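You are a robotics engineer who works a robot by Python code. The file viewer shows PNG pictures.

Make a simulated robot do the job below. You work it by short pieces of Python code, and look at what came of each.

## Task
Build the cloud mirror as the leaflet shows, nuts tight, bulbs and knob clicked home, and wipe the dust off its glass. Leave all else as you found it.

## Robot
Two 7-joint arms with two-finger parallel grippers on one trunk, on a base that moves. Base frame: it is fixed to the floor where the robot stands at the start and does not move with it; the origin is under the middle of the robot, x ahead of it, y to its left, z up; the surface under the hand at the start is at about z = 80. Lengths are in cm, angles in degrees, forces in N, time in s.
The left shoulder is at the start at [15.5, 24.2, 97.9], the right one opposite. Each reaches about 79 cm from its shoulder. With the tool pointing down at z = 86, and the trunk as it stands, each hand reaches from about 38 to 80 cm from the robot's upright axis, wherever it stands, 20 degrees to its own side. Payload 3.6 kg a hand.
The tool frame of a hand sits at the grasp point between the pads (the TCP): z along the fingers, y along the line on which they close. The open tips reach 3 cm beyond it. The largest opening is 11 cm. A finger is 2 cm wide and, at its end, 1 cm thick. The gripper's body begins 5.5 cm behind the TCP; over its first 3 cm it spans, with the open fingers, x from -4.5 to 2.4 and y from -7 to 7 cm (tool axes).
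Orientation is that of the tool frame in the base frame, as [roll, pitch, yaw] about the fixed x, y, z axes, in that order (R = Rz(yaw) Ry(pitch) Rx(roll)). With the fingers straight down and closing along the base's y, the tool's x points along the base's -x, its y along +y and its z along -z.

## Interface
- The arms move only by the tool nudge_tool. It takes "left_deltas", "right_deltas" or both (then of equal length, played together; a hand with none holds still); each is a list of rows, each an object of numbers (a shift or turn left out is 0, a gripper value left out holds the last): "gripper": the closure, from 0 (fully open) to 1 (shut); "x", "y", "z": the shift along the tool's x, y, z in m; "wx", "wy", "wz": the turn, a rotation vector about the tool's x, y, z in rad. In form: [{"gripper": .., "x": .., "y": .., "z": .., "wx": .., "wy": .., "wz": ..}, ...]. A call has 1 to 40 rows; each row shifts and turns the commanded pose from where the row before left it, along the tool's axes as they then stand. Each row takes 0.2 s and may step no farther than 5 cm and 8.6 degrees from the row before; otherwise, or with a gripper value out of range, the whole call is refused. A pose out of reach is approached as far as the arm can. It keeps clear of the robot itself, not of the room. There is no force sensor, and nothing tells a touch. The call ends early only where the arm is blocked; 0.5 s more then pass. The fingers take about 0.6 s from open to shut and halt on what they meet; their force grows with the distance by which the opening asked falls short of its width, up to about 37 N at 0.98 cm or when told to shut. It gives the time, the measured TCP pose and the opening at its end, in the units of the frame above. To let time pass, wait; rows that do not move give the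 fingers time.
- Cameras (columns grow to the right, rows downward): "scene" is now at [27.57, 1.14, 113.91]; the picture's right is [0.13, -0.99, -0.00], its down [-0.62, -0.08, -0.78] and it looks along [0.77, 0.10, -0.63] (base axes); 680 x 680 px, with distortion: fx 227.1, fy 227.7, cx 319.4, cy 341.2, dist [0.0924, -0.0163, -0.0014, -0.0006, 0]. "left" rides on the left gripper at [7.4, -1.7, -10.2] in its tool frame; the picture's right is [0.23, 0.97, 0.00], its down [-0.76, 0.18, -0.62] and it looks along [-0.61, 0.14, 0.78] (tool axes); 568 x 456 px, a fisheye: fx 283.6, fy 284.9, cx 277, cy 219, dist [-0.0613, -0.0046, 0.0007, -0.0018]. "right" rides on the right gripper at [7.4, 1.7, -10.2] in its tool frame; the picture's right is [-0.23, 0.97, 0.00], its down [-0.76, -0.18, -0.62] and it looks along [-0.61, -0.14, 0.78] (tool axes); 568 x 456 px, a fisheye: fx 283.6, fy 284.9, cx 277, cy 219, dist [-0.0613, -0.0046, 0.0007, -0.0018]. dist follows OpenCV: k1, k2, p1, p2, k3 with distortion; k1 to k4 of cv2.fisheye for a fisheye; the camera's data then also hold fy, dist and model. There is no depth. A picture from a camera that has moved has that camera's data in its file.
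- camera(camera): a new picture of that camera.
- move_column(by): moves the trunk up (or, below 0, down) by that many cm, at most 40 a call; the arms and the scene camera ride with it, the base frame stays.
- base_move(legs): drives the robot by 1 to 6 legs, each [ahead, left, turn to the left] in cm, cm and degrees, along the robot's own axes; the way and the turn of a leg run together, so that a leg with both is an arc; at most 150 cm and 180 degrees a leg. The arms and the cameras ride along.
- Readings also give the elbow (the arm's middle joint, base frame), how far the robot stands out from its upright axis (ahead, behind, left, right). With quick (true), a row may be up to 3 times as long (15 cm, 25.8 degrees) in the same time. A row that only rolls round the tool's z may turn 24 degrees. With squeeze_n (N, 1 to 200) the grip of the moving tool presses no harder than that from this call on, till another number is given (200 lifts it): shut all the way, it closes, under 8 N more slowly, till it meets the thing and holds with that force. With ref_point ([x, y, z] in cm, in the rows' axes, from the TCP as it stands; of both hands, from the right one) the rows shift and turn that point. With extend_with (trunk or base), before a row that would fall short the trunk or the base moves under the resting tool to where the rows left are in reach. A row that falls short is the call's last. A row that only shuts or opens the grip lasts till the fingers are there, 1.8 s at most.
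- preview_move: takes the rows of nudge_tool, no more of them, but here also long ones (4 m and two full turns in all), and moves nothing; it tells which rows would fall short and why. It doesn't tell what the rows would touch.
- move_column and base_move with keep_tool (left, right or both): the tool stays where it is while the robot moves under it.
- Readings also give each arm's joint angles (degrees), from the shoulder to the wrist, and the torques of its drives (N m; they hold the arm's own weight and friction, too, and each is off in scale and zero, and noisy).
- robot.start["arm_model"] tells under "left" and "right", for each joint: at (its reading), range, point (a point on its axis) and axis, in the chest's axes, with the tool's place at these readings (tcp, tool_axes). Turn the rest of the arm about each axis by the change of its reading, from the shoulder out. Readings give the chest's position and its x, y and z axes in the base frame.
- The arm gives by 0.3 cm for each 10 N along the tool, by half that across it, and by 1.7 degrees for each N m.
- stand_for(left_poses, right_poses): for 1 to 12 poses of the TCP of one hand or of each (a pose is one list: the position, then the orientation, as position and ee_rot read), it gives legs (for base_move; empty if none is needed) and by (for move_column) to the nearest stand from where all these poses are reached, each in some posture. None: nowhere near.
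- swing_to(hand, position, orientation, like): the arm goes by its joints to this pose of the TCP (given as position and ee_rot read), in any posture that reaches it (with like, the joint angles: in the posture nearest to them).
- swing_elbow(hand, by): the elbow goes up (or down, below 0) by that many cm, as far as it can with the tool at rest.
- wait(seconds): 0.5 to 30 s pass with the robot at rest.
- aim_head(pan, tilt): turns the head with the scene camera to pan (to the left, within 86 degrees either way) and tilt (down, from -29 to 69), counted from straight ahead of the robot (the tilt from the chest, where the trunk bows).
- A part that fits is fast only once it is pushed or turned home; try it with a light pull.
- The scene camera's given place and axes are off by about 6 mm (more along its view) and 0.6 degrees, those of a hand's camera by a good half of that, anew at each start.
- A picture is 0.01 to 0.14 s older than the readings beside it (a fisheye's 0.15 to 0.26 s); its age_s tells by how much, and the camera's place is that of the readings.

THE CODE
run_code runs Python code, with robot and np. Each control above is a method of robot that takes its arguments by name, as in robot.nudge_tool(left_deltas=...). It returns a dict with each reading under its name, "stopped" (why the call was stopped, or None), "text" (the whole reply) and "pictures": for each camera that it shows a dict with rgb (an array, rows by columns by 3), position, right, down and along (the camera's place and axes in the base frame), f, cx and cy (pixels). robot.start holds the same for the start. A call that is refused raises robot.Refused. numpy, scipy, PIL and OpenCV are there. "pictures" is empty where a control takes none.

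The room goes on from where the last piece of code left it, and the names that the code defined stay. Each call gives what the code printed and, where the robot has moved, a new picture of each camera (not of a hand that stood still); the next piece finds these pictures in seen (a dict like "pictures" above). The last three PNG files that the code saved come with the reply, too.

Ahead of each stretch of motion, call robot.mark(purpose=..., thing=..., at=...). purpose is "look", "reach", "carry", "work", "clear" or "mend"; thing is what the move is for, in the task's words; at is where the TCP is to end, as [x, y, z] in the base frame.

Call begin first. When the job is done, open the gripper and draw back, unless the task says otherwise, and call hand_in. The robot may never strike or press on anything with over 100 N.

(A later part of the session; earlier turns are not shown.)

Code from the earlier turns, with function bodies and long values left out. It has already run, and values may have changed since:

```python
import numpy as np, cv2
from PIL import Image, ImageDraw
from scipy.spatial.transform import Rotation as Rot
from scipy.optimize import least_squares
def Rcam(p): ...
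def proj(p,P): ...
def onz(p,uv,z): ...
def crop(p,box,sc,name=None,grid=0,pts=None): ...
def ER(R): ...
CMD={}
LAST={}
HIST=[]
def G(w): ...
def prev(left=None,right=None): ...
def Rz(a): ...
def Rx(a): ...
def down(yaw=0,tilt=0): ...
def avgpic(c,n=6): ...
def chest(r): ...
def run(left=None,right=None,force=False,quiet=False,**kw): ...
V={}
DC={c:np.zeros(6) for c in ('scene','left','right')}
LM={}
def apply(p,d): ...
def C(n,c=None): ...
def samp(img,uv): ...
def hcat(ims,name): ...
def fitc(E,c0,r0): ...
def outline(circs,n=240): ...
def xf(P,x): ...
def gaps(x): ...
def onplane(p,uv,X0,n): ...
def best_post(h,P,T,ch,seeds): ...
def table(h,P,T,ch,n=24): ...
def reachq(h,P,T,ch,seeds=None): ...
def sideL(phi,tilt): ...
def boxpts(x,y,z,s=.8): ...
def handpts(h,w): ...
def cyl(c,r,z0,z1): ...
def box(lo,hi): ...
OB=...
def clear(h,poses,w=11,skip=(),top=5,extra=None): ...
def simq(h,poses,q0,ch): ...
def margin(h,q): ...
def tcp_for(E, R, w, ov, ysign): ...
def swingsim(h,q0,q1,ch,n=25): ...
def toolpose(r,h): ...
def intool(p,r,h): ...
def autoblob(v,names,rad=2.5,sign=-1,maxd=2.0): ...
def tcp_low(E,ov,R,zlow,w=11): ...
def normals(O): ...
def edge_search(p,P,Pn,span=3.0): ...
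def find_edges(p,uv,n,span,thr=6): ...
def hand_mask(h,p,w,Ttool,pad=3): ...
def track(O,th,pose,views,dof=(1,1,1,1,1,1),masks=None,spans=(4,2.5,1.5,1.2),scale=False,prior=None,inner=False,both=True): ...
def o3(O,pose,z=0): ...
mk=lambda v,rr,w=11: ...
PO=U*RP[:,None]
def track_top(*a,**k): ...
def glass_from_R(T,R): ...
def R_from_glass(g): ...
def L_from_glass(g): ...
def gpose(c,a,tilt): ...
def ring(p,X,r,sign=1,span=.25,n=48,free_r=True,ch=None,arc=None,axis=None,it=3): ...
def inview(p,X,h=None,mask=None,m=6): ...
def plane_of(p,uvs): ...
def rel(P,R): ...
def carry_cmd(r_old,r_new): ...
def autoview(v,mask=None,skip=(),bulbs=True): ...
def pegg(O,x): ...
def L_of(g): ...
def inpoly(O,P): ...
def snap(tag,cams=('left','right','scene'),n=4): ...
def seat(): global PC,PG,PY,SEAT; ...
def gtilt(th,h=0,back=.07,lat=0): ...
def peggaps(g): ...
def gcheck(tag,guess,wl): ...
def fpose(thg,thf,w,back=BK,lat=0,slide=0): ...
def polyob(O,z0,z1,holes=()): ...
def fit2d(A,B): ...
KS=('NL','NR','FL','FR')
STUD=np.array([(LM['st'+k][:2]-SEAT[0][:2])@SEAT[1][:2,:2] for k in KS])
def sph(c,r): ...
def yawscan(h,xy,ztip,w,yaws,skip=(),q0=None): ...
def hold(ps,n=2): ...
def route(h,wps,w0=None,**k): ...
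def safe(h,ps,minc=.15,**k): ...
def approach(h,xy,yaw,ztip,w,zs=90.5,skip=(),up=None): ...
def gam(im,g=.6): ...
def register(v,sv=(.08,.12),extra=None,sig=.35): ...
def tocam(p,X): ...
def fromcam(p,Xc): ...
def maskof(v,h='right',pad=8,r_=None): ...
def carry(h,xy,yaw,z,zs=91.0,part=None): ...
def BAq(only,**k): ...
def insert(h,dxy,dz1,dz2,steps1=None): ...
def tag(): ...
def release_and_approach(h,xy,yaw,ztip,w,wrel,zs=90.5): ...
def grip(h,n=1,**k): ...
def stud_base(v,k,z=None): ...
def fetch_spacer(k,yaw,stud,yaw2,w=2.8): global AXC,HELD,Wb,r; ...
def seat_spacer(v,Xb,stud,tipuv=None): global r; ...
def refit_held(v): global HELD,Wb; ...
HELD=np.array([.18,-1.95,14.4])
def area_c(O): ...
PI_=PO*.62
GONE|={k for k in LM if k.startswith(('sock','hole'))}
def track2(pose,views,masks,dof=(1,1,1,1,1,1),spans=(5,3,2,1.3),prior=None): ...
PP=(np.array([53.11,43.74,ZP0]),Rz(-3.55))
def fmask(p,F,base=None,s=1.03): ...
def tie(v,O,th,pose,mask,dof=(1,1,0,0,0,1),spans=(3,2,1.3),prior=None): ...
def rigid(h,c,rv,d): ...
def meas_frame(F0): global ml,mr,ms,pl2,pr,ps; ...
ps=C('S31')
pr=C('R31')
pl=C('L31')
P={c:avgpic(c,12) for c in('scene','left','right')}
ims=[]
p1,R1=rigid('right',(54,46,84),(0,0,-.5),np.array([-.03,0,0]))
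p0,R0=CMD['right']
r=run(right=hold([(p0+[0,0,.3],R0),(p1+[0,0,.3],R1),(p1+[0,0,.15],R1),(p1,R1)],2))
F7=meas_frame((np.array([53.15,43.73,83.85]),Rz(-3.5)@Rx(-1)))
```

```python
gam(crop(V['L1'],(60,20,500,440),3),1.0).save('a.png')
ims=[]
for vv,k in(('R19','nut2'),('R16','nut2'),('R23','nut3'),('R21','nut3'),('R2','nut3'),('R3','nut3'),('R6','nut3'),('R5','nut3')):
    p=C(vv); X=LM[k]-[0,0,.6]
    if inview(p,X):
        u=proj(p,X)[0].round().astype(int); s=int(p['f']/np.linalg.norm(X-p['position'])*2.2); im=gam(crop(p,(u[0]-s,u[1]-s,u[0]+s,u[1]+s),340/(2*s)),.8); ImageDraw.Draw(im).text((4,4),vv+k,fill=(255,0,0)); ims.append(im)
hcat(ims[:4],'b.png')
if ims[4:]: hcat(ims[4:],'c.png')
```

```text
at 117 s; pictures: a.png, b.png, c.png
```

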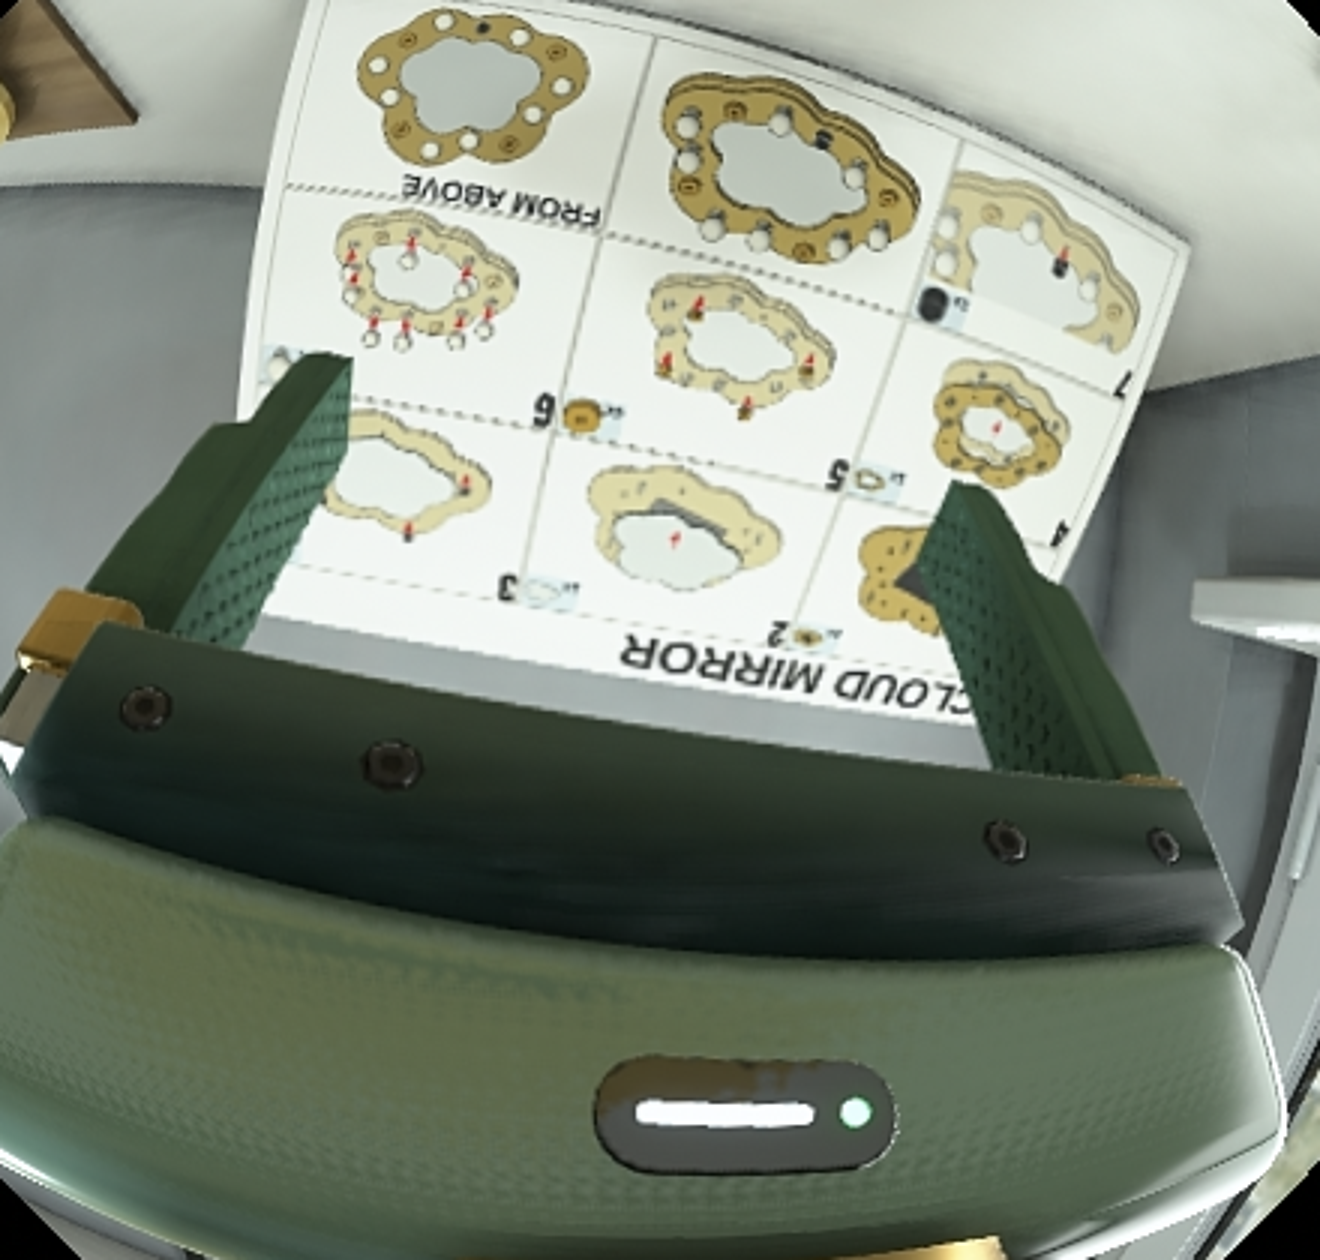

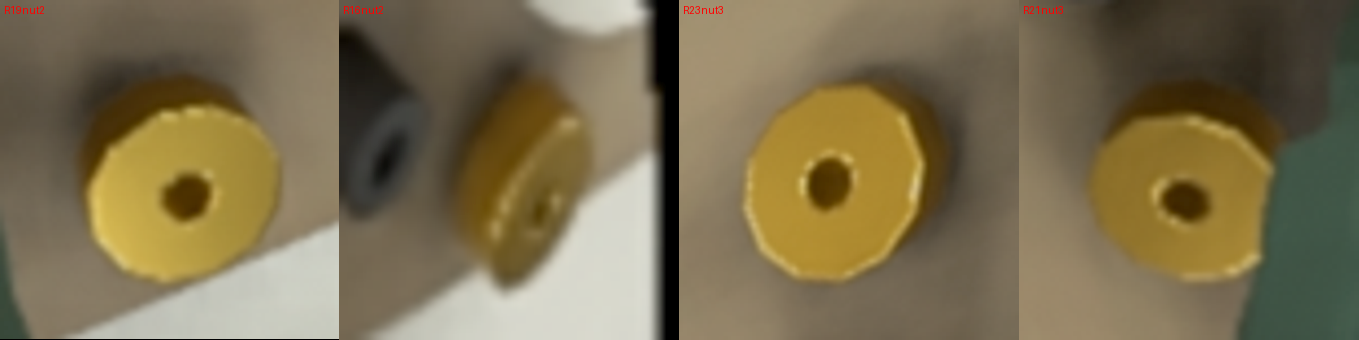

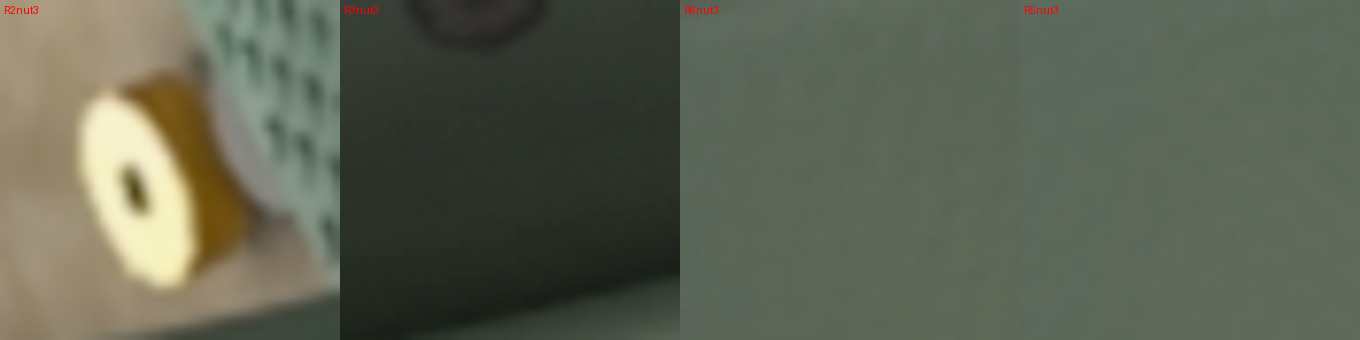

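```python
def nutfit(p,X,R=1.33,n=144,span=.16,mask=None,axis=None):
    """top outline of a 12-sided nut: centre, radius, angle of a corner"""
    X=np.array(X,float); B=np.eye(3) if axis is None else axis
    img=[(p['rgb'][...,c].astype(float)/255)**1.5*255 for c in range(3)]
    t=np.linspace(0,2*np.pi,n,endpoint=False); U=np.stack([np.cos(t),np.sin(t),0*t],1)
    for it in range(4):
        sp=span*(2 if it==0 else 1); s=np.linspace(-sp,sp,41); P=X+((R+s)[None,:,None]*U[:,None])@B.T; uv=proj(p,P.reshape(-1,3)).reshape(n,41,2)
        g=sum(np.gradient(samp(im,uv),axis=1)**2 for im in img)**.5; i=g.argmax(1); ok=(i>0)&(i<40)
        if mask is not None: ok&=mask[np.clip(uv[:,20,1].round().astype(int),0,455),np.clip(uv[:,20,0].round().astype(int),0,567)]==0
        i=np.clip(i,1,39); k=np.arange(n); a,b,c=g[k,i-1],g[k,i],g[k,i+1]; d=s[i]+(s[1]-s[0])*np.clip(.5*(a-c)/(a-2*b+c-1e-9),-.5,.5)
        A=np.c_[U[:,:2],np.ones(n),np.cos(12*t),np.sin(12*t)][ok]; w=np.ones(ok.sum())
        for j in range(6):
            x=np.linalg.lstsq(A*w[:,None],d[ok]*w,rcond=None)[0]; e=A@x-d[ok]; w=1/np.sqrt(1+(e/max(.012,1.5*np.median(np.abs(e))))**2)
        X=X+B@np.r_[x[:2],0]; R+=x[2]
    return X,R,np.degrees(np.arctan2(x[4],x[3]))/12%30,np.hypot(x[3],x[4]).round(3),np.median(np.abs(e)).round(3)
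ims=[]
for vv,k in(('R19','nut2'),('R23','nut3'),('R21','nut3'),('R27','nut1'),('R10','nut0'),('R10','nut1'),('R2','nut3')):
    p=C(vv)
    if not inview(p,LM[k]): continue
    X,R_,an,am,e=nutfit(p,LM[k]); print(vv,k,X-LM[k],R_,an,am,e)
    t=np.radians(an+np.arange(12)*30); Q=X+1.36*np.c_[np.cos(t),np.sin(t),0*t]
    u=proj(p,X-[0,0,.5])[0].round().astype(int); s=int(p['f']/np.linalg.norm(X-p['position'])*2.2)
    ims.append(gam(crop(p,(u[0]-s,u[1]-s,u[0]+s,u[1]+s),340/(2*s),pts=np.vstack([proj(p,Q),proj(p,Q-[0,0,1.0])])),.7))
hcat(ims[:4],'a.png'); hcat(ims[4:],'b.png')
ch=chest(r)
for k in range(4):
    print('nut',k); yawscan('right',LM['nut%d'%k],81.25,3.9,range(180,391,30),skip=('nut%d'%k,))
```

```text
R19 nut2 [-0.05 -0.03  0.  ] 1.2789555491127649 0.20916047867660656 0.009 0.016
R23 nut3 [-0.01  0.02  0.  ] 1.2562832071568135 18.387637968403965 0.017 0.01
R21 nut3 [-0.02  0.03  0.  ] 1.2718330948852872 17.561099928252005 0.015 0.016
R27 nut1 [ 0.02 -0.01  0.  ] 1.2168028438627305 9.82464148641309 0.014 0.018
R10 nut0 [ 0. -0.  0.] 1.276477260437112 29.428263265600897 0.013 0.024
R10 nut1 [0.02 0.   0.  ] 1.2569944159366215 9.286216067185478 0.009 0.014
R2 nut3 [-0.02 -0.03  0.  ] 1.247080262070358 20.40353600177786 0.007 0.021
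nut 0
   yaw 180 ('tip', 'nut1') 1.11 [ 138.   72. -106.  139. -113.  110.   48.] 0.0
   yaw 210 ('finger', 'bulb0') 0.73 [ 138.   72. -106.  139. -113.  110.   18.] 0.0
   yaw 240 ('finger', 'bulb0') 0.71 [ 138.   72. -106.  139. -113.  110.  -12.] 0.0
   yaw 270 ('finger', 'bulb0') 0.97 [ 138.   72. -106.  139. -113.  110.  -42.] 0.0
   yaw 300 ('tip', 'nut1') 2.47 [ 138.   72. -106.  139. -113.  110.  -72.] 0.0
   yaw 330 ('tip', 'nut1') 1.16 [ 138.   72. -106.  139. -113.  110. -102.] 0.0
   yaw 360 ('tip', 'nut1') 1.11 [ 138.   72. -106.  139. -113.  110. -132.] 0.0
   yaw 390 ('finger', 'bulb0') 0.73 [ 138.   72. -106.  139. -113.  110. -162.] 0.0
nut 1
   yaw 180 ('tip', 'nut0') 1.21 [ 143.   84. -109.  138. -119.  117.   33.] 0.0
   yaw 210 ('tip', 'nut0') 1.1 [ 143.   84. -109.  138. -119.  117.    3.] 0.0
   yaw 240 ('finger', 'bulb1') 1.24 [ 143.   84. -109.  138. -119.  117.  -27.] 0.0
   yaw 270 ('finger', 'bulb0') 0.02 [ 143.   84. -109.  139. -119.  117.  -57.] 0.0
   yaw 300 ('finger', 'bulb0') -0.08 [ 143.   84. -109.  139. -119.  117.  -87.] 0.0
   yaw 330 ('finger', 'bulb0') 0.21 [ 143.   84. -109.  139. -119.  117. -117.] 0.0
   yaw 360 ('tip', 'nut0') 1.21 [ 143.   84. -109.  139. -119.  117. -147.] 0.0
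   yaw 390 ('tip', 'nut0') 1.1 [ 164.   77. -132.  143. -115.  107. -159.] 3.3
nut 2
   yaw 180 ('finger', 'bulb3') 4.43 [ 133.  119.  -91.  123. -145.  143.  -34.] 0.0
   yaw 210 ('finger', 'bulb4') 2.93 [ 133.  119.  -91.  123. -145.  143.  -64.] 0.0
   yaw 240 ('finger', 'bulb4') 2.74 [ 133.  119.  -91.  123. -145.  143.  -94.] 0.0
   yaw 270 ('finger', 'bulb4') 2.71 [ 133.  119.  -91.  123. -145.  143. -124.] 0.0
   yaw 300 ('finger', 'bulb3') 2.85 [ 133.  119.  -91.  123. -145.  143. -154.] 0.0
   yaw 330 ('finger', 'bulb3') 2.98 [ 110.  121.  -78.  123. -125.  121. -170.] 0.0
   yaw 360 ('finger', 'bulb3') 4.43 [  49.  137.  -50.  130.  -93.   62. -165.] 5.3
   yaw 390 ('finger', 'bulb4') 2.93 [  34.  144.  -55.  139. -106.   36. -165.] 8.0
nut 3
   yaw 180 ('tip', 'knob') -0.06 [ 143.   96. -102.   58. -149.  130.  -69.] 0.0
   yaw 210 ('tip', 'knob') -0.16 [ 143.   96. -102.   58. -149.  130.  -99.] 0.0
   yaw 240 ('finger', 'bulb6') -0.48 [ 143.   96. -102.   58. -149.  130. -129.] 0.0
   yaw 270 ('finger', 'bulb6') -0.44 [ 143.   96. -102.   58. -149.  130. -159.] 0.0
   yaw 300 ('finger', 'bulb6') 1.14 [  40.  110.  -39.   66.  -94.   90. -160.] 2.9
   yaw 330 ('tip', 'knob') 0.33 [  39.  113.  -33.   84. -100.   81. -160.] 12.0
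   yaw 360 ('tip', 'knob') -0.06 [  26.  128.  -32.  100.  -84.   55. -160.] 19.9
   yaw 390 ('tip', 'knob') -0.16 [  29.  135.  -45.  112. -101.   32. -160.] 19.6
at 117 s; pictures: a.png, b.png
```

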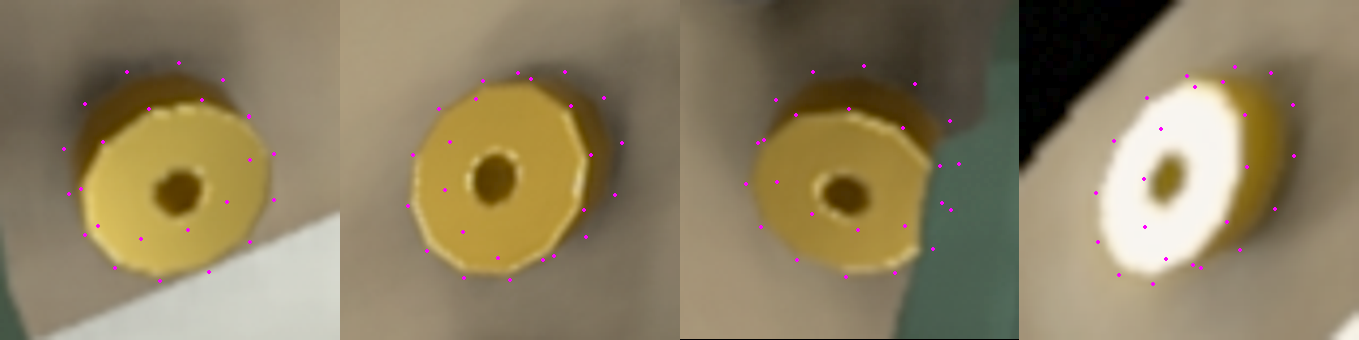

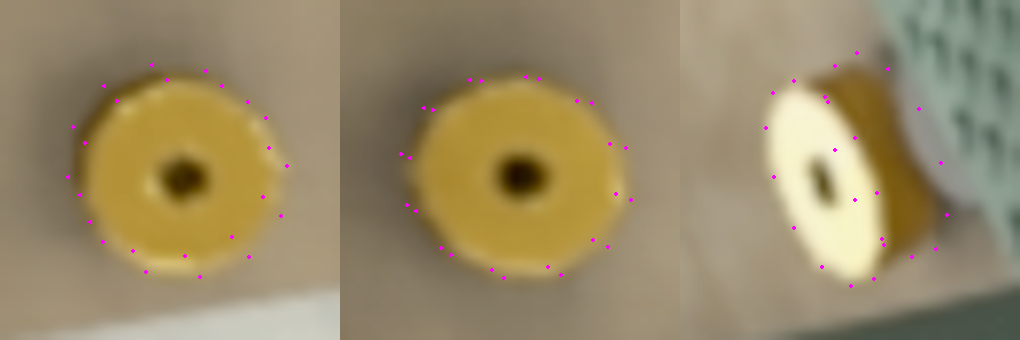

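```python
FM=(np.array([53.14,43.74,83.6]),Rz(-3.55))
SOCK={k[4:]:(LM[k][:2]-[72.51,-.56])@Rz(.05)[:2,:2] for k in LM if k.startswith('sock')}; print(SOCK)
def set_frame_obs():
    OB['frame']=polyob(o3(PO,FM)[:,:2],82.8,83.6,holes=[o3(PI_,FM)[:,:2]])
    for k,s in SOCK.items(): OB['sock'+k]=cyl(o3(s[None],FM)[0],1.08,83,84.35)
set_frame_obs()
NUTYAW={0:314.5,1:354.5,2:285.2,3:123}
a=release_and_approach('right',LM['nut0'],314.5,81.15,3.9,6.2)
print(len(a)); safe('right',a[4:],minc=.3)
print(simq('right',a,LAST['right_joint angles'],chest(LAST))[-1])
robot.mark(purpose='reach',thing='nut',at=np.r_[LM['nut0'][:2],84.15].tolist())
r=run(right=a)
t_=tag(); snap(t_); print(t_)
```

```text
{'NL': array([-8.87,  6.02]), 'L': array([-1.95, 14.39]), 'LT': array([ 3.42, 11.24]), 'TL': array([9.37, 2.59]), 'TR': array([11.77, -3.05]), 'RT': array([  3.86, -11.47]), 'R': array([ -1.25, -14.73]), 'NR': array([-9.79, -6.21])}
17
right clear [(('tip', 'tray'), (0.5, 11)), (('tip', 'nut0'), (0.5, 10)), (('tip', 'table'), (0.85, 11))]
(array([ 126.,   73.,  -92.,  139., -118.,  115.,  -89.]), np.float64(0.0), array([ 42., -13., 101.]))
t 121.1 stopped None
right [48.16, 15.85, 84.13] [-179.8, -0.1, 134.7] w 3.89 q [117.1, 72.2, -82.7, 138.2, -120.5, 119.6, -90.7] cmd-meas [-0.07 -0.17  0.02] [ 0.1 -0.2 -0.2]
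33
at 121 s; pictures: scene, right
```

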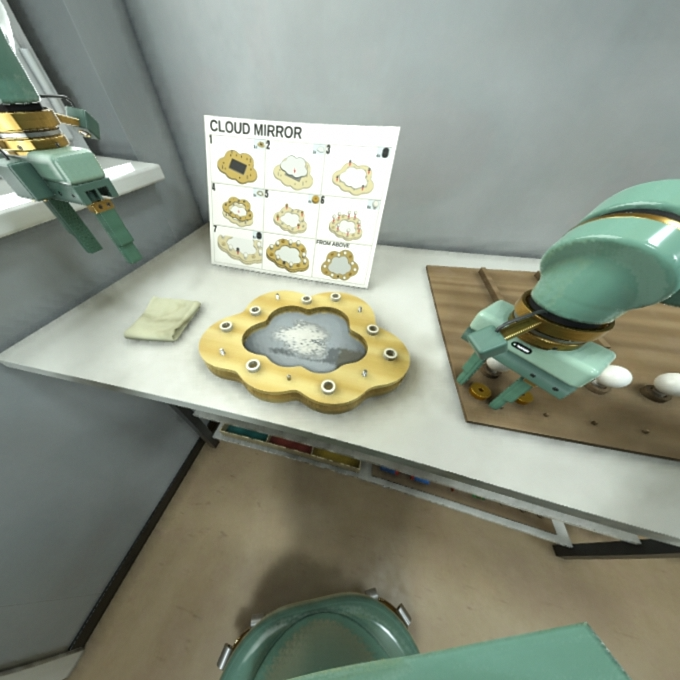

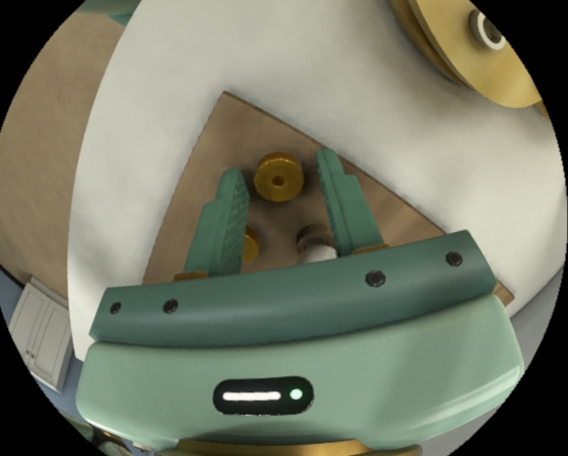

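```python
ps=C('S33'); pl=C('L33'); ml=maskof('L33','left',4)
ps=tie('S33',PO,1.15,PP,fmask(ps,FM),spans=(1.5,1.2)); pl2=tie('L33',PO,1.15,PP,fmask(pl,FM,ml))
F8=track2(FM,[ps,pl2],[None,ml],spans=(2,1.3,1.1)); print(o3(STUD,F8))
def nut_in_tool(v,z=82.07):
    p=C(V[v]); T=toolpose(r,'right'); X0=T[0]+T[1]@[0,0,3]; X0[2]=z
    X,R_,an,am,e=nutfit(p,X0,1.26,mask=maskof(v,pad=1)); Xb,rb,q=ring(p,X,.3,span=.12)
    print('nut',X,R_,an,am,e,'bore',Xb,rb,q,'in tool',(X-T[0])@T[1],(Xb-T[0])@T[1]); return X,an
X,an=nut_in_tool('R33')
p=C(V['R33']); t=np.radians(an+np.arange(12)*30)
gam(crop(p,(230,130,330,230),8,pts=proj(p,X+1.3*np.c_[np.cos(t),np.sin(t),0*t])),.7).save('a.png')
```

```text
S33 sees it at [53.06 43.75 81.47] [ 0.    0.   -3.69] (199, 0.25)
L33 sees it at [53.14 43.86 81.47] [ 0.    0.   -3.49] (140, 0.2)
frame [53.17 43.74 83.56] [-0.1   0.08 -3.54] 1662 0.18
[[46.46 56.34 83.55]
 [46.47 33.13 83.59]
 [62.5  51.79 83.54]
 [61.58 34.69 83.56]]
nut [48.17 15.74 82.07] 1.2746236183798627 0.7125859245944334 0.018 0.01 bore [48.16 15.73 82.07] 0.3083560354303586 (48, 0.008) in tool [-0.09 -0.07  2.06] [-0.09 -0.08  2.06]
at 121 s; pictures: a.png
```

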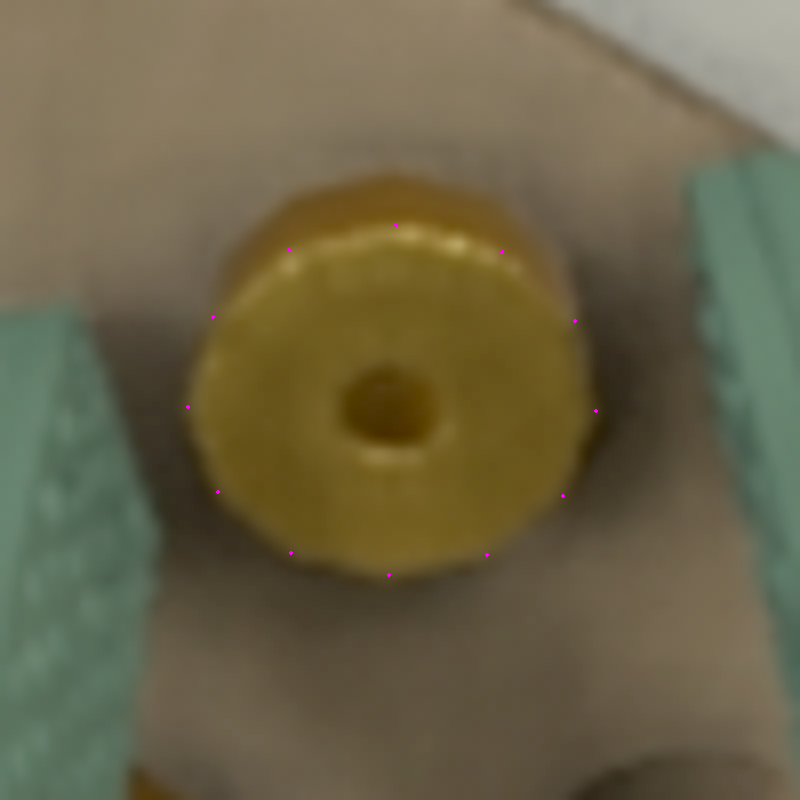

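```python
FM=(np.array([53.16,43.74,83.56]),Rz(-3.54)); set_frame_obs()
p0,R0=CMD['right']; p1=p0+R0@[-.09,-.07,0]; R1=Rz(1)@R0
r=run(right=[(p1,R1,G(3.1)),(p1,R1,1.0),(p1,R1,1.0)])
GONE.add('nut0'); OB.pop('nut0',None)
a=hold(carry('right',LM['stNR'],398,90.8,zs=90.8),2); print(len(a))
print(simq('right',a,LAST['right_joint angles'],chest(LAST))[-1]); print(prev(right=a))
```

```text
t 121.9 stopped None
right [48.09, 15.71, 84.34] [-179.8, -0.1, 135.5] w 2.34 q [117.3, 72.4, -82.7, 138.2, -120.5, 119.7, -91.9] cmd-meas [ 0.02 -0.14 -0.19] [ 0.1 -0.2 -0. ]
17
(array([ 134.,   35.,  -90.,  121., -105.,  111., -150.]), np.float64(0.0), array([ 51.,   5., 108.]))
every row is in reach
at 122 s; pictures: scene, right
```

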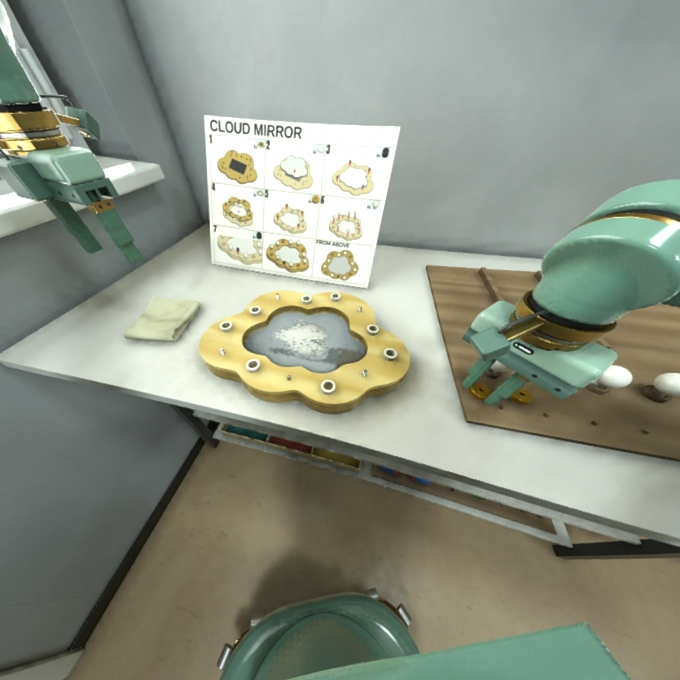

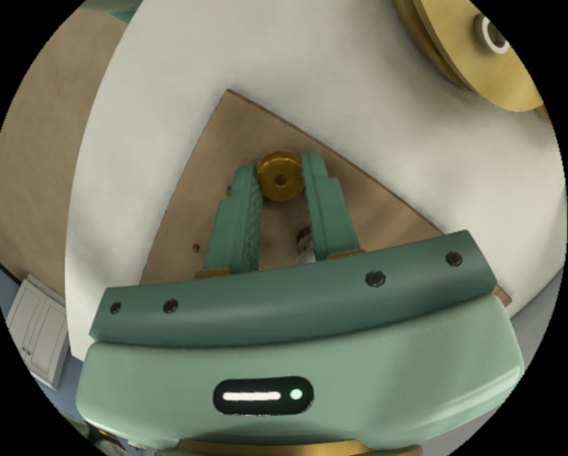

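```python
a=hold(carry('right',LM['stNR'],402,90.8,zs=90.8),2); safe('right',a[2:],w=2.4,minc=.3)
robot.mark(purpose='carry',thing='nut',at=np.r_[LM['stNR'][:2],87.9].tolist())
r=run(right=a)
t_=tag(); snap(t_); print(t_)
ps=C('S'+t_); u=proj(ps,CMD['right'][0]-[0,0,4])[0].astype(int); gam(crop(ps,(u[0]-40,u[1]-35,u[0]+40,u[1]+35),10),.8).save('a.png')
gam(crop(V['R'+t_],(220,90,340,230),7),.8).save('b.png')
```

```text
right clear [(('tip', 'stNR'), (3.2, 11)), (('tip', 'bulb0'), (3.22, 0)), (('tip', 'nut1'), (3.66, 0))]
t 126.0 stopped None
right [46.56, 33.21, 90.91] [-179.8, -0.4, -138.1] w 2.34 q [128.7, 34.0, -84.2, 120.3, -110.3, 118.4, -156.0] cmd-meas [-0.06 -0.16 -0.11] [ 0.4 -0.2  0.1]
34
at 126 s; pictures: scene, right, a.png, b.png
```

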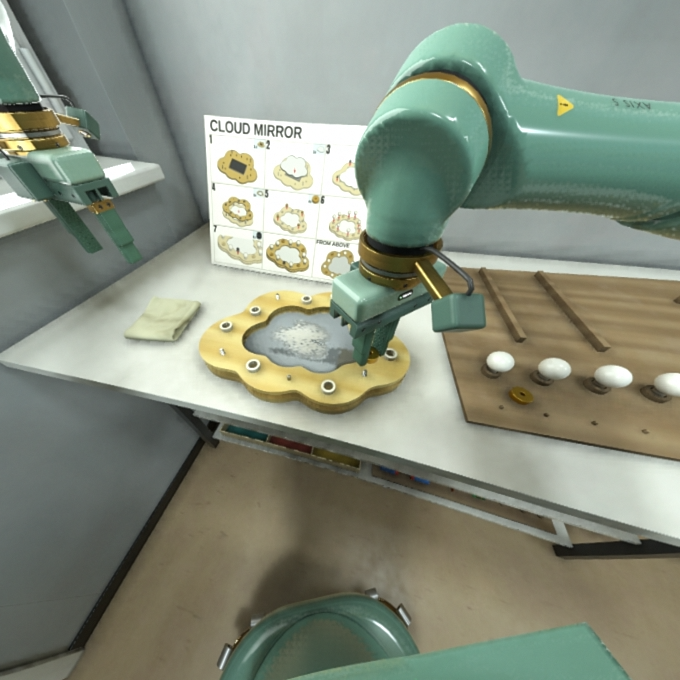

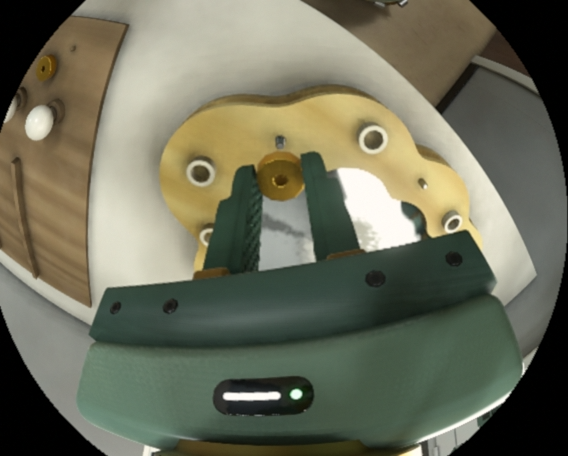

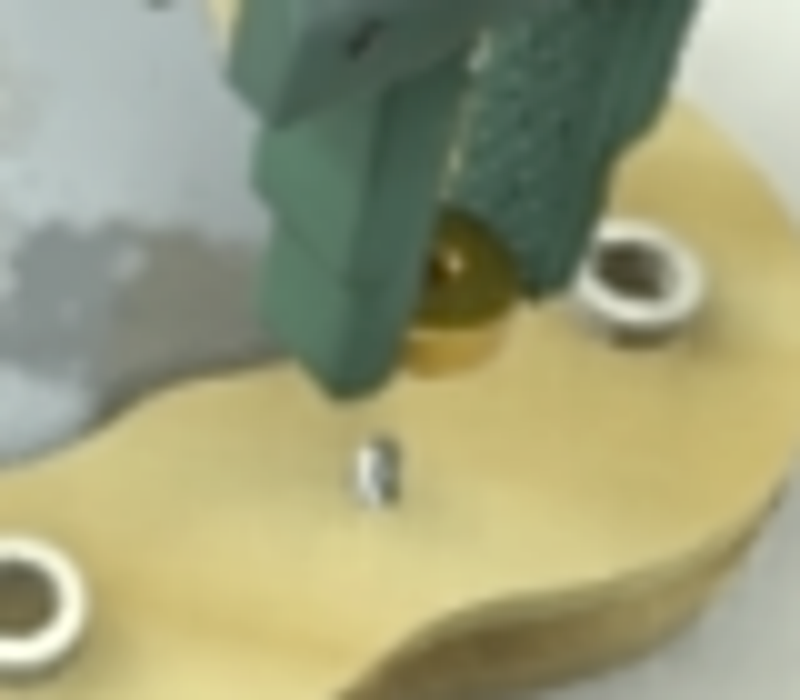

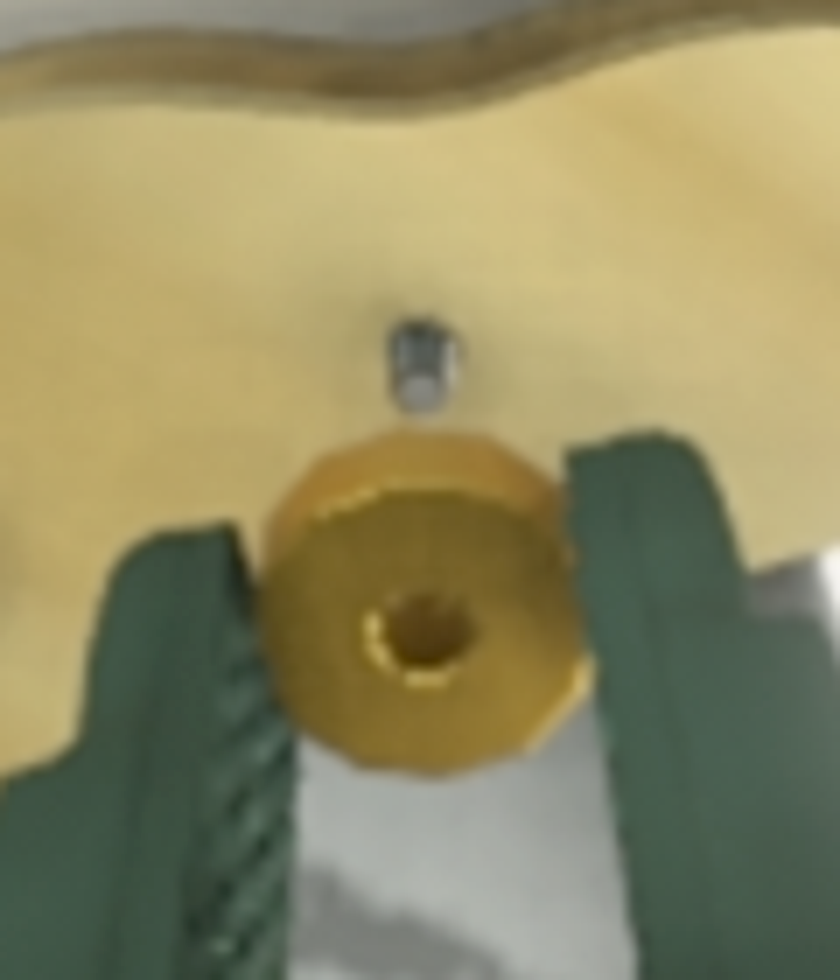

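```python
v='R34'
for k,s in SOCK.items(): LM['so'+k]=np.r_[o3(s[None],FM)[0][:2],84.29]
def held_nut(v,zt):
    """nut top centre, with its top zt beyond the TCP"""
    p=C(V[v]); T=toolpose(r,'right'); X0=T[0]+T[1]@[0,0,zt]
    X,R_,an,am,e=nutfit(p,X0,1.26,mask=maskof(v,pad=2),span=.1); Xb,rb,q=ring(p,X0,.3,span=.12)
    print('nut R %.3f'%R_,round(an,1),am,e,'bore',round(rb,3),q,'in tool',(X-T[0])@T[1],(Xb-T[0])@T[1]); return X,Xb
X,Xb=held_nut(v,2.25)
p=C(V[v])
for k in('NR','R','NL'):
    Xs,rs,q=ring(p,LM['so'+k],.69); Xo,ro,qo=ring(p,LM['so'+k],1.05,sign=-1,span=.15,ch=lambda im:im[...,2]); print(k,Xs-LM['so'+k],rs,q,Xo-LM['so'+k],ro,qo)
print('tip',onz(p,[(220+419/7-.5,90+388/7-.5)],84.53), LM['stNR'])
pl=C('L34'); u=proj(pl,X)[0].astype(int); P=avgpic('left',12); gam(crop(P,(u[0]-25,u[1]-25,min(u[0]+25,568),u[1]+25),16),.8).save('a.png'); print(u)
F=track2(FM,[p],[maskof(v)])
```

```text
nut R 1.234 5.0 0.014 0.015 bore 0.331 (48, 0.01) in tool [ 0.02 -0.16  2.25] [ 0.08 -0.15  2.25]
NR [ 0.01 -0.01  0.  ] 0.6978487635307007 (48, 0.006) [-0.   -0.01  0.  ] 1.0380476303209005 (48, 0.008)
R [-0.02 -0.04  0.  ] 0.6877413661764161 (48, 0.006) [-0.04 -0.03  0.  ] 1.0434765270536168 (48, 0.007)
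NL [ 0.02 -0.03  0.  ] 0.6695555645115328 (48, 0.011) [ 0.01 -0.05  0.  ] 1.0587631013902938 (46, 0.012)
tip [[46.47 32.93 84.53]] [46.5  33.05 84.54]
[545 243]
frame [53.16 43.74 83.14] [-2.75  2.86 -3.29] 194 0.41
at 126 s; pictures: a.png
```

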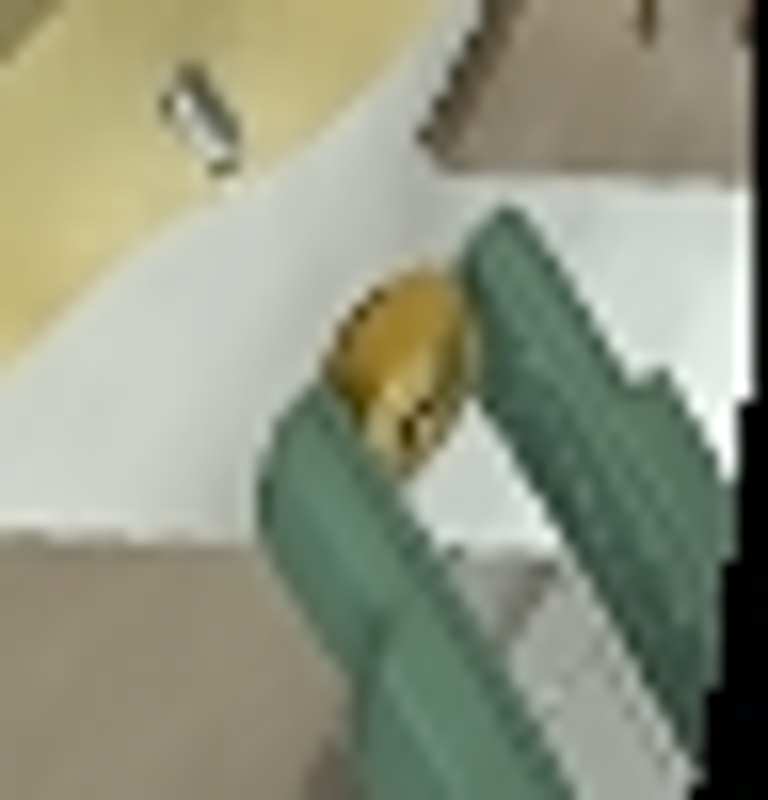

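```python
def studpts(p,xy):
    t=np.radians(np.arange(0,360,20)); U=np.c_[np.cos(t),np.sin(t),0*t]
    return np.vstack([proj(p,np.r_[xy,83.56]+.355*U),proj(p,np.r_[xy,84.53]+.19*U)])
P=avgpic('right',12); u=proj(p,LM['stNR'])[0].astype(int)
hcat([gam(crop(P,(u[0]-12,u[1]-17,u[0]+12,u[1]+9),26,pts=q),.8) for q in(None,studpts(p,[46.47,32.98]))],'a.png')
print(p['position'], (fromcam(C(V['R24']),HELD)-[46.61,33.41,90.21])@down(230))
```

```text
[ 40.2   29.33 101.16] [ 0.02 -0.01  2.32]
at 126 s; pictures: a.png
```

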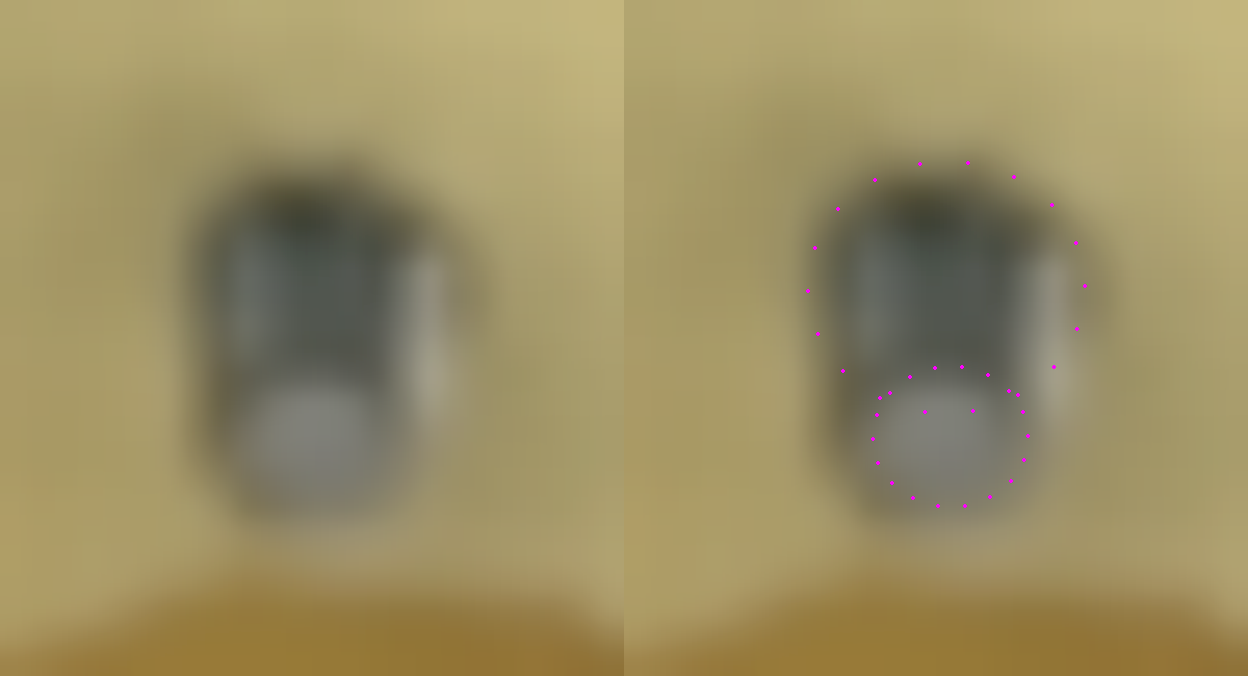

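```python
TC={}
for h,pre,nom in(('right','R',[7.4,1.7,-10.2]),('left','L',[7.4,-1.7,-10.2])):
    Ps=[];Rs=[]
    for k in V:
        if k[0]!=pre: continue
        best=None
        for H in HIST:
            t,R=toolpose(H,h); e=np.linalg.norm(t+R@nom-V[k]['position'])
            if best is None or e<best[0]: best=(e,t,R)
        if best[0]<.45: Ps.append(best[2].T@(np.array(V[k]['position'])-best[1])); Rs.append(best[2].T@Rcam(V[k]))
    Rm=Rot.from_matrix(Rs).mean(); print(h,len(Ps),np.mean(Ps,0),np.std(Ps,0),np.degrees((Rot.from_matrix(Rs)*Rm.inv()).as_rotvec()).std(0),Rm.as_matrix().T)
    TC[h]=(np.array(nom),Rm.as_matrix())
def toolview(v):
    """the view in the tool's frame"""
    q=dict(V[v]); h=q['cam']; q['position']=TC[h][0]; q['right'],q['down'],q['along']=TC[h][1].T; return apply(q,DC[h])
def tool_of(p):
    """tool pose that goes with the (registered) view p"""
    q=toolview(p['name']); R=Rcam(p)@Rcam(q).T; return np.array(p['position'])-R@q['position'],R
print(fromcam(toolview('R24'),HELD))
T=tool_of(p); print(T[0],ER(T[1]),(X-T[0])@T[1],(Xb-T[0])@T[1])
```

```text
right 32 [  7.4    1.72 -10.14] [0.08 0.08 0.08] [1.76 0.07 0.07] [[-0.23  0.97 -0.01]
 [-0.76 -0.18 -0.62]
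 [-0.61 -0.14  0.78]]
left 19 [  7.39  -1.74 -10.14] [0.07 0.08 0.04] [0.22 0.1  0.05] [[ 0.23  0.97  0.  ]
 [-0.76  0.18 -0.62]
 [-0.61  0.14  0.78]]
[0.01 0.03 2.2 ]
[46.67 33.05 90.86] [-179.51   -0.48 -138.19] [0.   0.04 2.2 ] [0.06 0.05 2.2 ]
at 126 s; pictures: none, as the robot has not moved
```

```python
for h,pre,nom in(('right','R',[7.4,1.7,-10.2]),('left','L',[7.4,-1.7,-10.2])):
    Ps=[];Rs=[]
    for k in V:
        if k[0]!=pre: continue
        c=[(np.linalg.norm(t+R@nom-V[k]['position'])+3*np.degrees(Rot.from_matrix((R@TC[h][1]).T@Rcam(V[k])).magnitude())*.1,t,R) for t,R in(toolpose(H,h) for H in HIST)]
        best=min(c,key=lambda a:a[0])
        if best[0]<.55: Ps.append(best[2].T@(np.array(V[k]['position'])-best[1])); Rs.append(best[2].T@Rcam(V[k]))
    Rm=Rot.from_matrix(Rs).mean(); print(h,len(Ps),np.mean(Ps,0),np.degrees((Rot.from_matrix(Rs)*Rm.inv()).as_rotvec()).std(0))
    TC[h]=(np.mean(Ps,0),Rm.as_matrix())
T=tool_of(p); Xn=(X+Xb)/2; print(T[0],ER(T[1]),(Xn-T[0])@T[1],fromcam(toolview('R24'),HELD))
Wb=Xn+T[1][:,2]*1.39; d=np.array([46.48,33.0])-Wb[:2]; print(Wb,d)
p0,R0=CMD['right']; dz=84.53-.3-Wb[2]
r=run(right=hold([(p0+np.r_[d,dz*s],R0) for s in(.25,.55,.76,.9,1)],2)); print(r['right_joint torques'])
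def nutstate(tag_=None,c=('right','scene','left')):
    t_=tag(); snap(t_,c); v='R'+t_; p=C(v); T=tool_of(p); print(v,'tool',T[0],ER(T[1]),'cmd',CMD['right'][0]); return v
v=nutstate(); gam(crop(V[v],(220,120,340,230),7),.8).save('b.png')
```

```text
right 32 [  7.4    1.72 -10.14] [0.08 0.08 0.07]
left 19 [  7.38  -1.74 -10.14] [0.08 0.08 0.04]
[46.65 33.08 90.92] [-179.83   -0.48 -138.19] [ 0.03 -0.    2.26] [ 0.01 -0.01  2.25]
[46.61 33.03 87.27] [-0.13 -0.03]
t 127.5 stopped None
right [46.46, 33.2, 87.89] [-179.8, -0.2, -138.2] w 2.34 q [125.2, 34.4, -86.0, 122.7, -112.9, 115.2, -153.0] cmd-meas [-0.09 -0.18 -0.13] [ 0.3 -0.   0.2]
[12.01, 0.89, 7.35, -1.14, 0.38, 0.06, -0.05]
R35 tool [46.54 33.25 87.9 ] [-179.87   -0.34 -138.21] cmd [46.37 33.02 87.76]
at 128 s; pictures: scene, right, b.png
```

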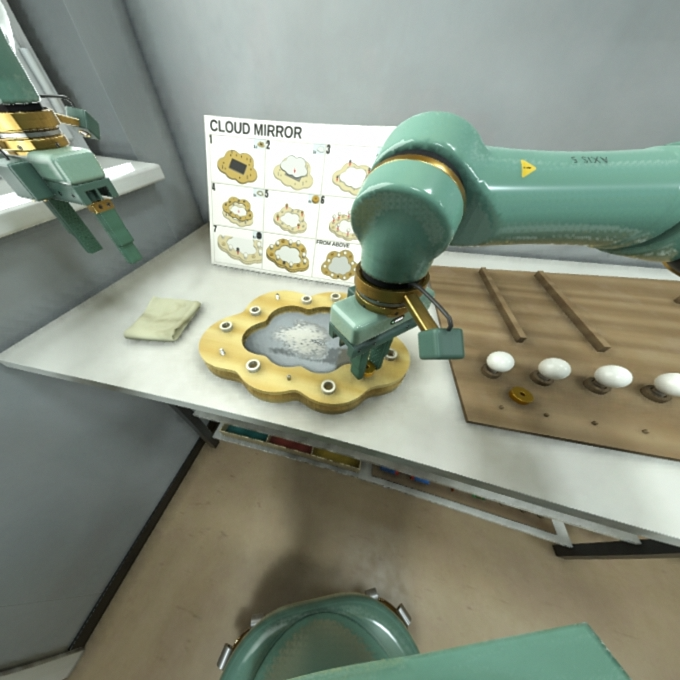

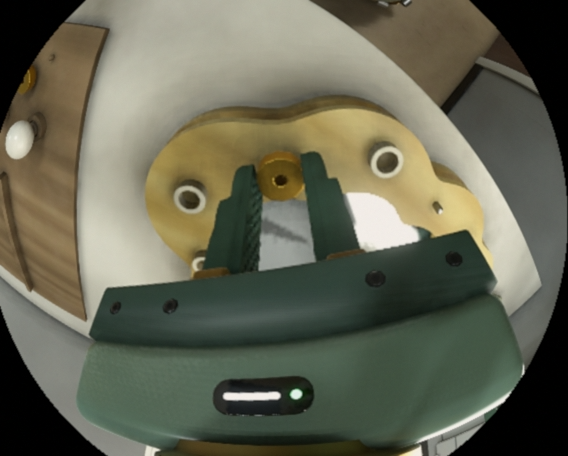

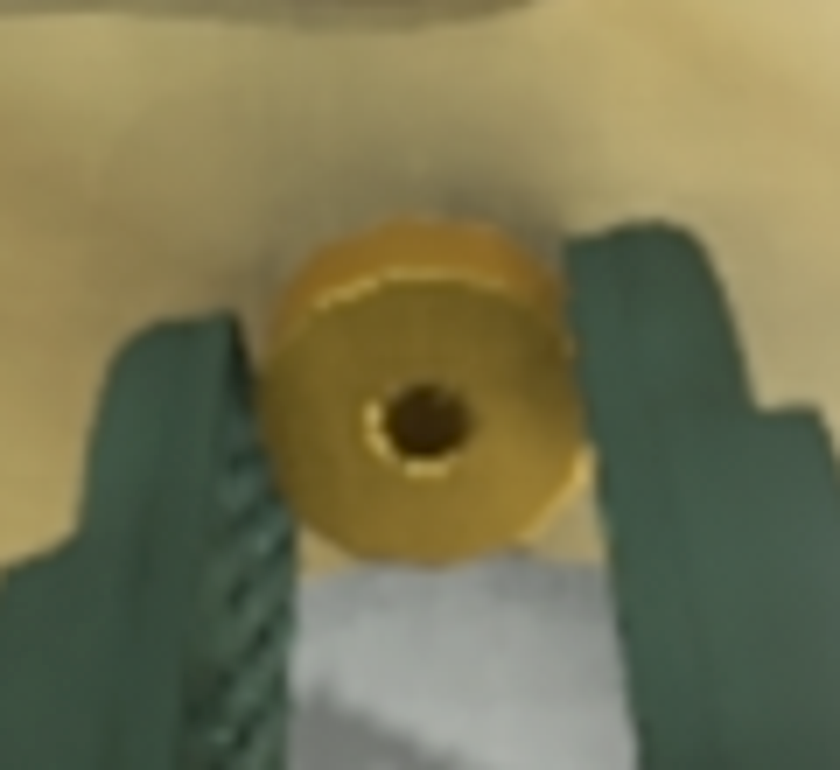

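```python
def frame_shift(v,keys=None,quiet=False,zs=84.29):
    """where this view sees the sockets against the map: returns 3D shift (view minus map) and yaw"""
    p=C(V[v]); m=maskof(v,pad=6); A=[];B=[];Rr=[]
    for k in keys or SOCK:
        X=LM['so'+k]
        if 'so'+k in GONE or not inview(p,X,mask=m,m=18): continue
        el=(p['position'][2]-X[2])/np.linalg.norm(X-p['position'])
        if el<.55: continue
        Xs,rs,q=ring(p,X,.69,span=.3); Xs,rs,q=ring(p,Xs,.69,span=.12); Xo,ro,qo=ring(p,Xs,1.045,sign=-1,span=.12,ch=lambda im:im[...,2])
        if q[1]<.02 and qo[1]<.02 and abs(rs-.69)<.05: A.append(X); B.append(proj(p,(Xs+Xo)/2)[0]); Rr.append(k)
    if not A: print('no sockets'); return np.zeros(3)
    A=np.array(A); B=np.array(B)
    s=least_squares(lambda d:np.r_[((proj(p,A+d)-B)/.25).ravel(),d/[.5,.5,.12]],np.zeros(3))
    if not quiet: print(v,'sockets',Rr,'shift',s.x,'res',np.abs(s.fun[:-3]).max().round(1)*.25)
    return s.x
s34=frame_shift('R34'); s35=frame_shift('R35')
print('stud in map',np.array([46.48,33.0])-s34[:2])
T=tool_of(C(V['R35'])); print('nut bottom in map',T[0]+T[1]@[.03,0,2.26+1.39]-s35)
```

```text
R34 sockets ['R', 'NR'] shift [-0.01 -0.02 -0.  ] res 0.275
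R35 sockets ['R', 'NR'] shift [0.03 0.19 0.01] res 0.35
stud in map [46.49 33.02]
nut bottom in map [46.48 33.02 84.25]
at 128 s; pictures: none, as the robot has not moved
```

```python
robot.mark(purpose='work',thing='nut',at=np.r_[LM['stNR'][:2],87.2].tolist())
p0,R0=CMD['right']
r=run(right=hold([(p0+[0,0,-.25],R0),(p0+[0,0,-.4],R0)],2)); print(r['right_joint torques'])
def where(zt=2.26):
    global v
    t_=tag(); snap(t_,('right','scene')); v='R'+t_; s=frame_shift(v); T=tool_of(C(V[v])); 
    print('TCP in map',T[0]-s,ER(T[1]),'nut bottom',T[0]+T[1]@[.03,0,zt+1.39]-s,'cmd',CMD['right'][0]); 
    q=toolview(v); Xb,rb,qq=ring(q,[0.03,0,zt],.31,span=.12); print('bore in tool',Xb,rb.round(3),qq); return T[0]-s
where()
rows=[{'wz':np.radians(20),'z':0.0001}]*3
try: print(robot.preview_move(right_deltas=rows)['text'])
except Exception as e: print(e)
```

```text
t 128.4 stopped None
right [46.47, 33.02, 87.53] [-179.8, -0.2, -138.2] w 2.34 q [124.8, 34.4, -86.2, 122.9, -113.2, 114.8, -152.7] cmd-meas [-0.1   0.   -0.17] [ 0.3 -0.   0.2]
[12.36, 0.32, 7.39, -0.99, 0.35, -0.01, -0.07]
R36 sockets ['R', 'NR'] shift [-0.08  0.15 -0.07] res 0.325
TCP in map [46.53 33.07 87.51] [-179.89   -0.45 -138.09] nut bottom [46.49 33.02 83.86] cmd [46.37 33.02 87.36]
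bore in tool [ 0.06 -0.    2.26] 0.326 (48, 0.008)
every row is in reach
at 128 s; pictures: scene, right
```

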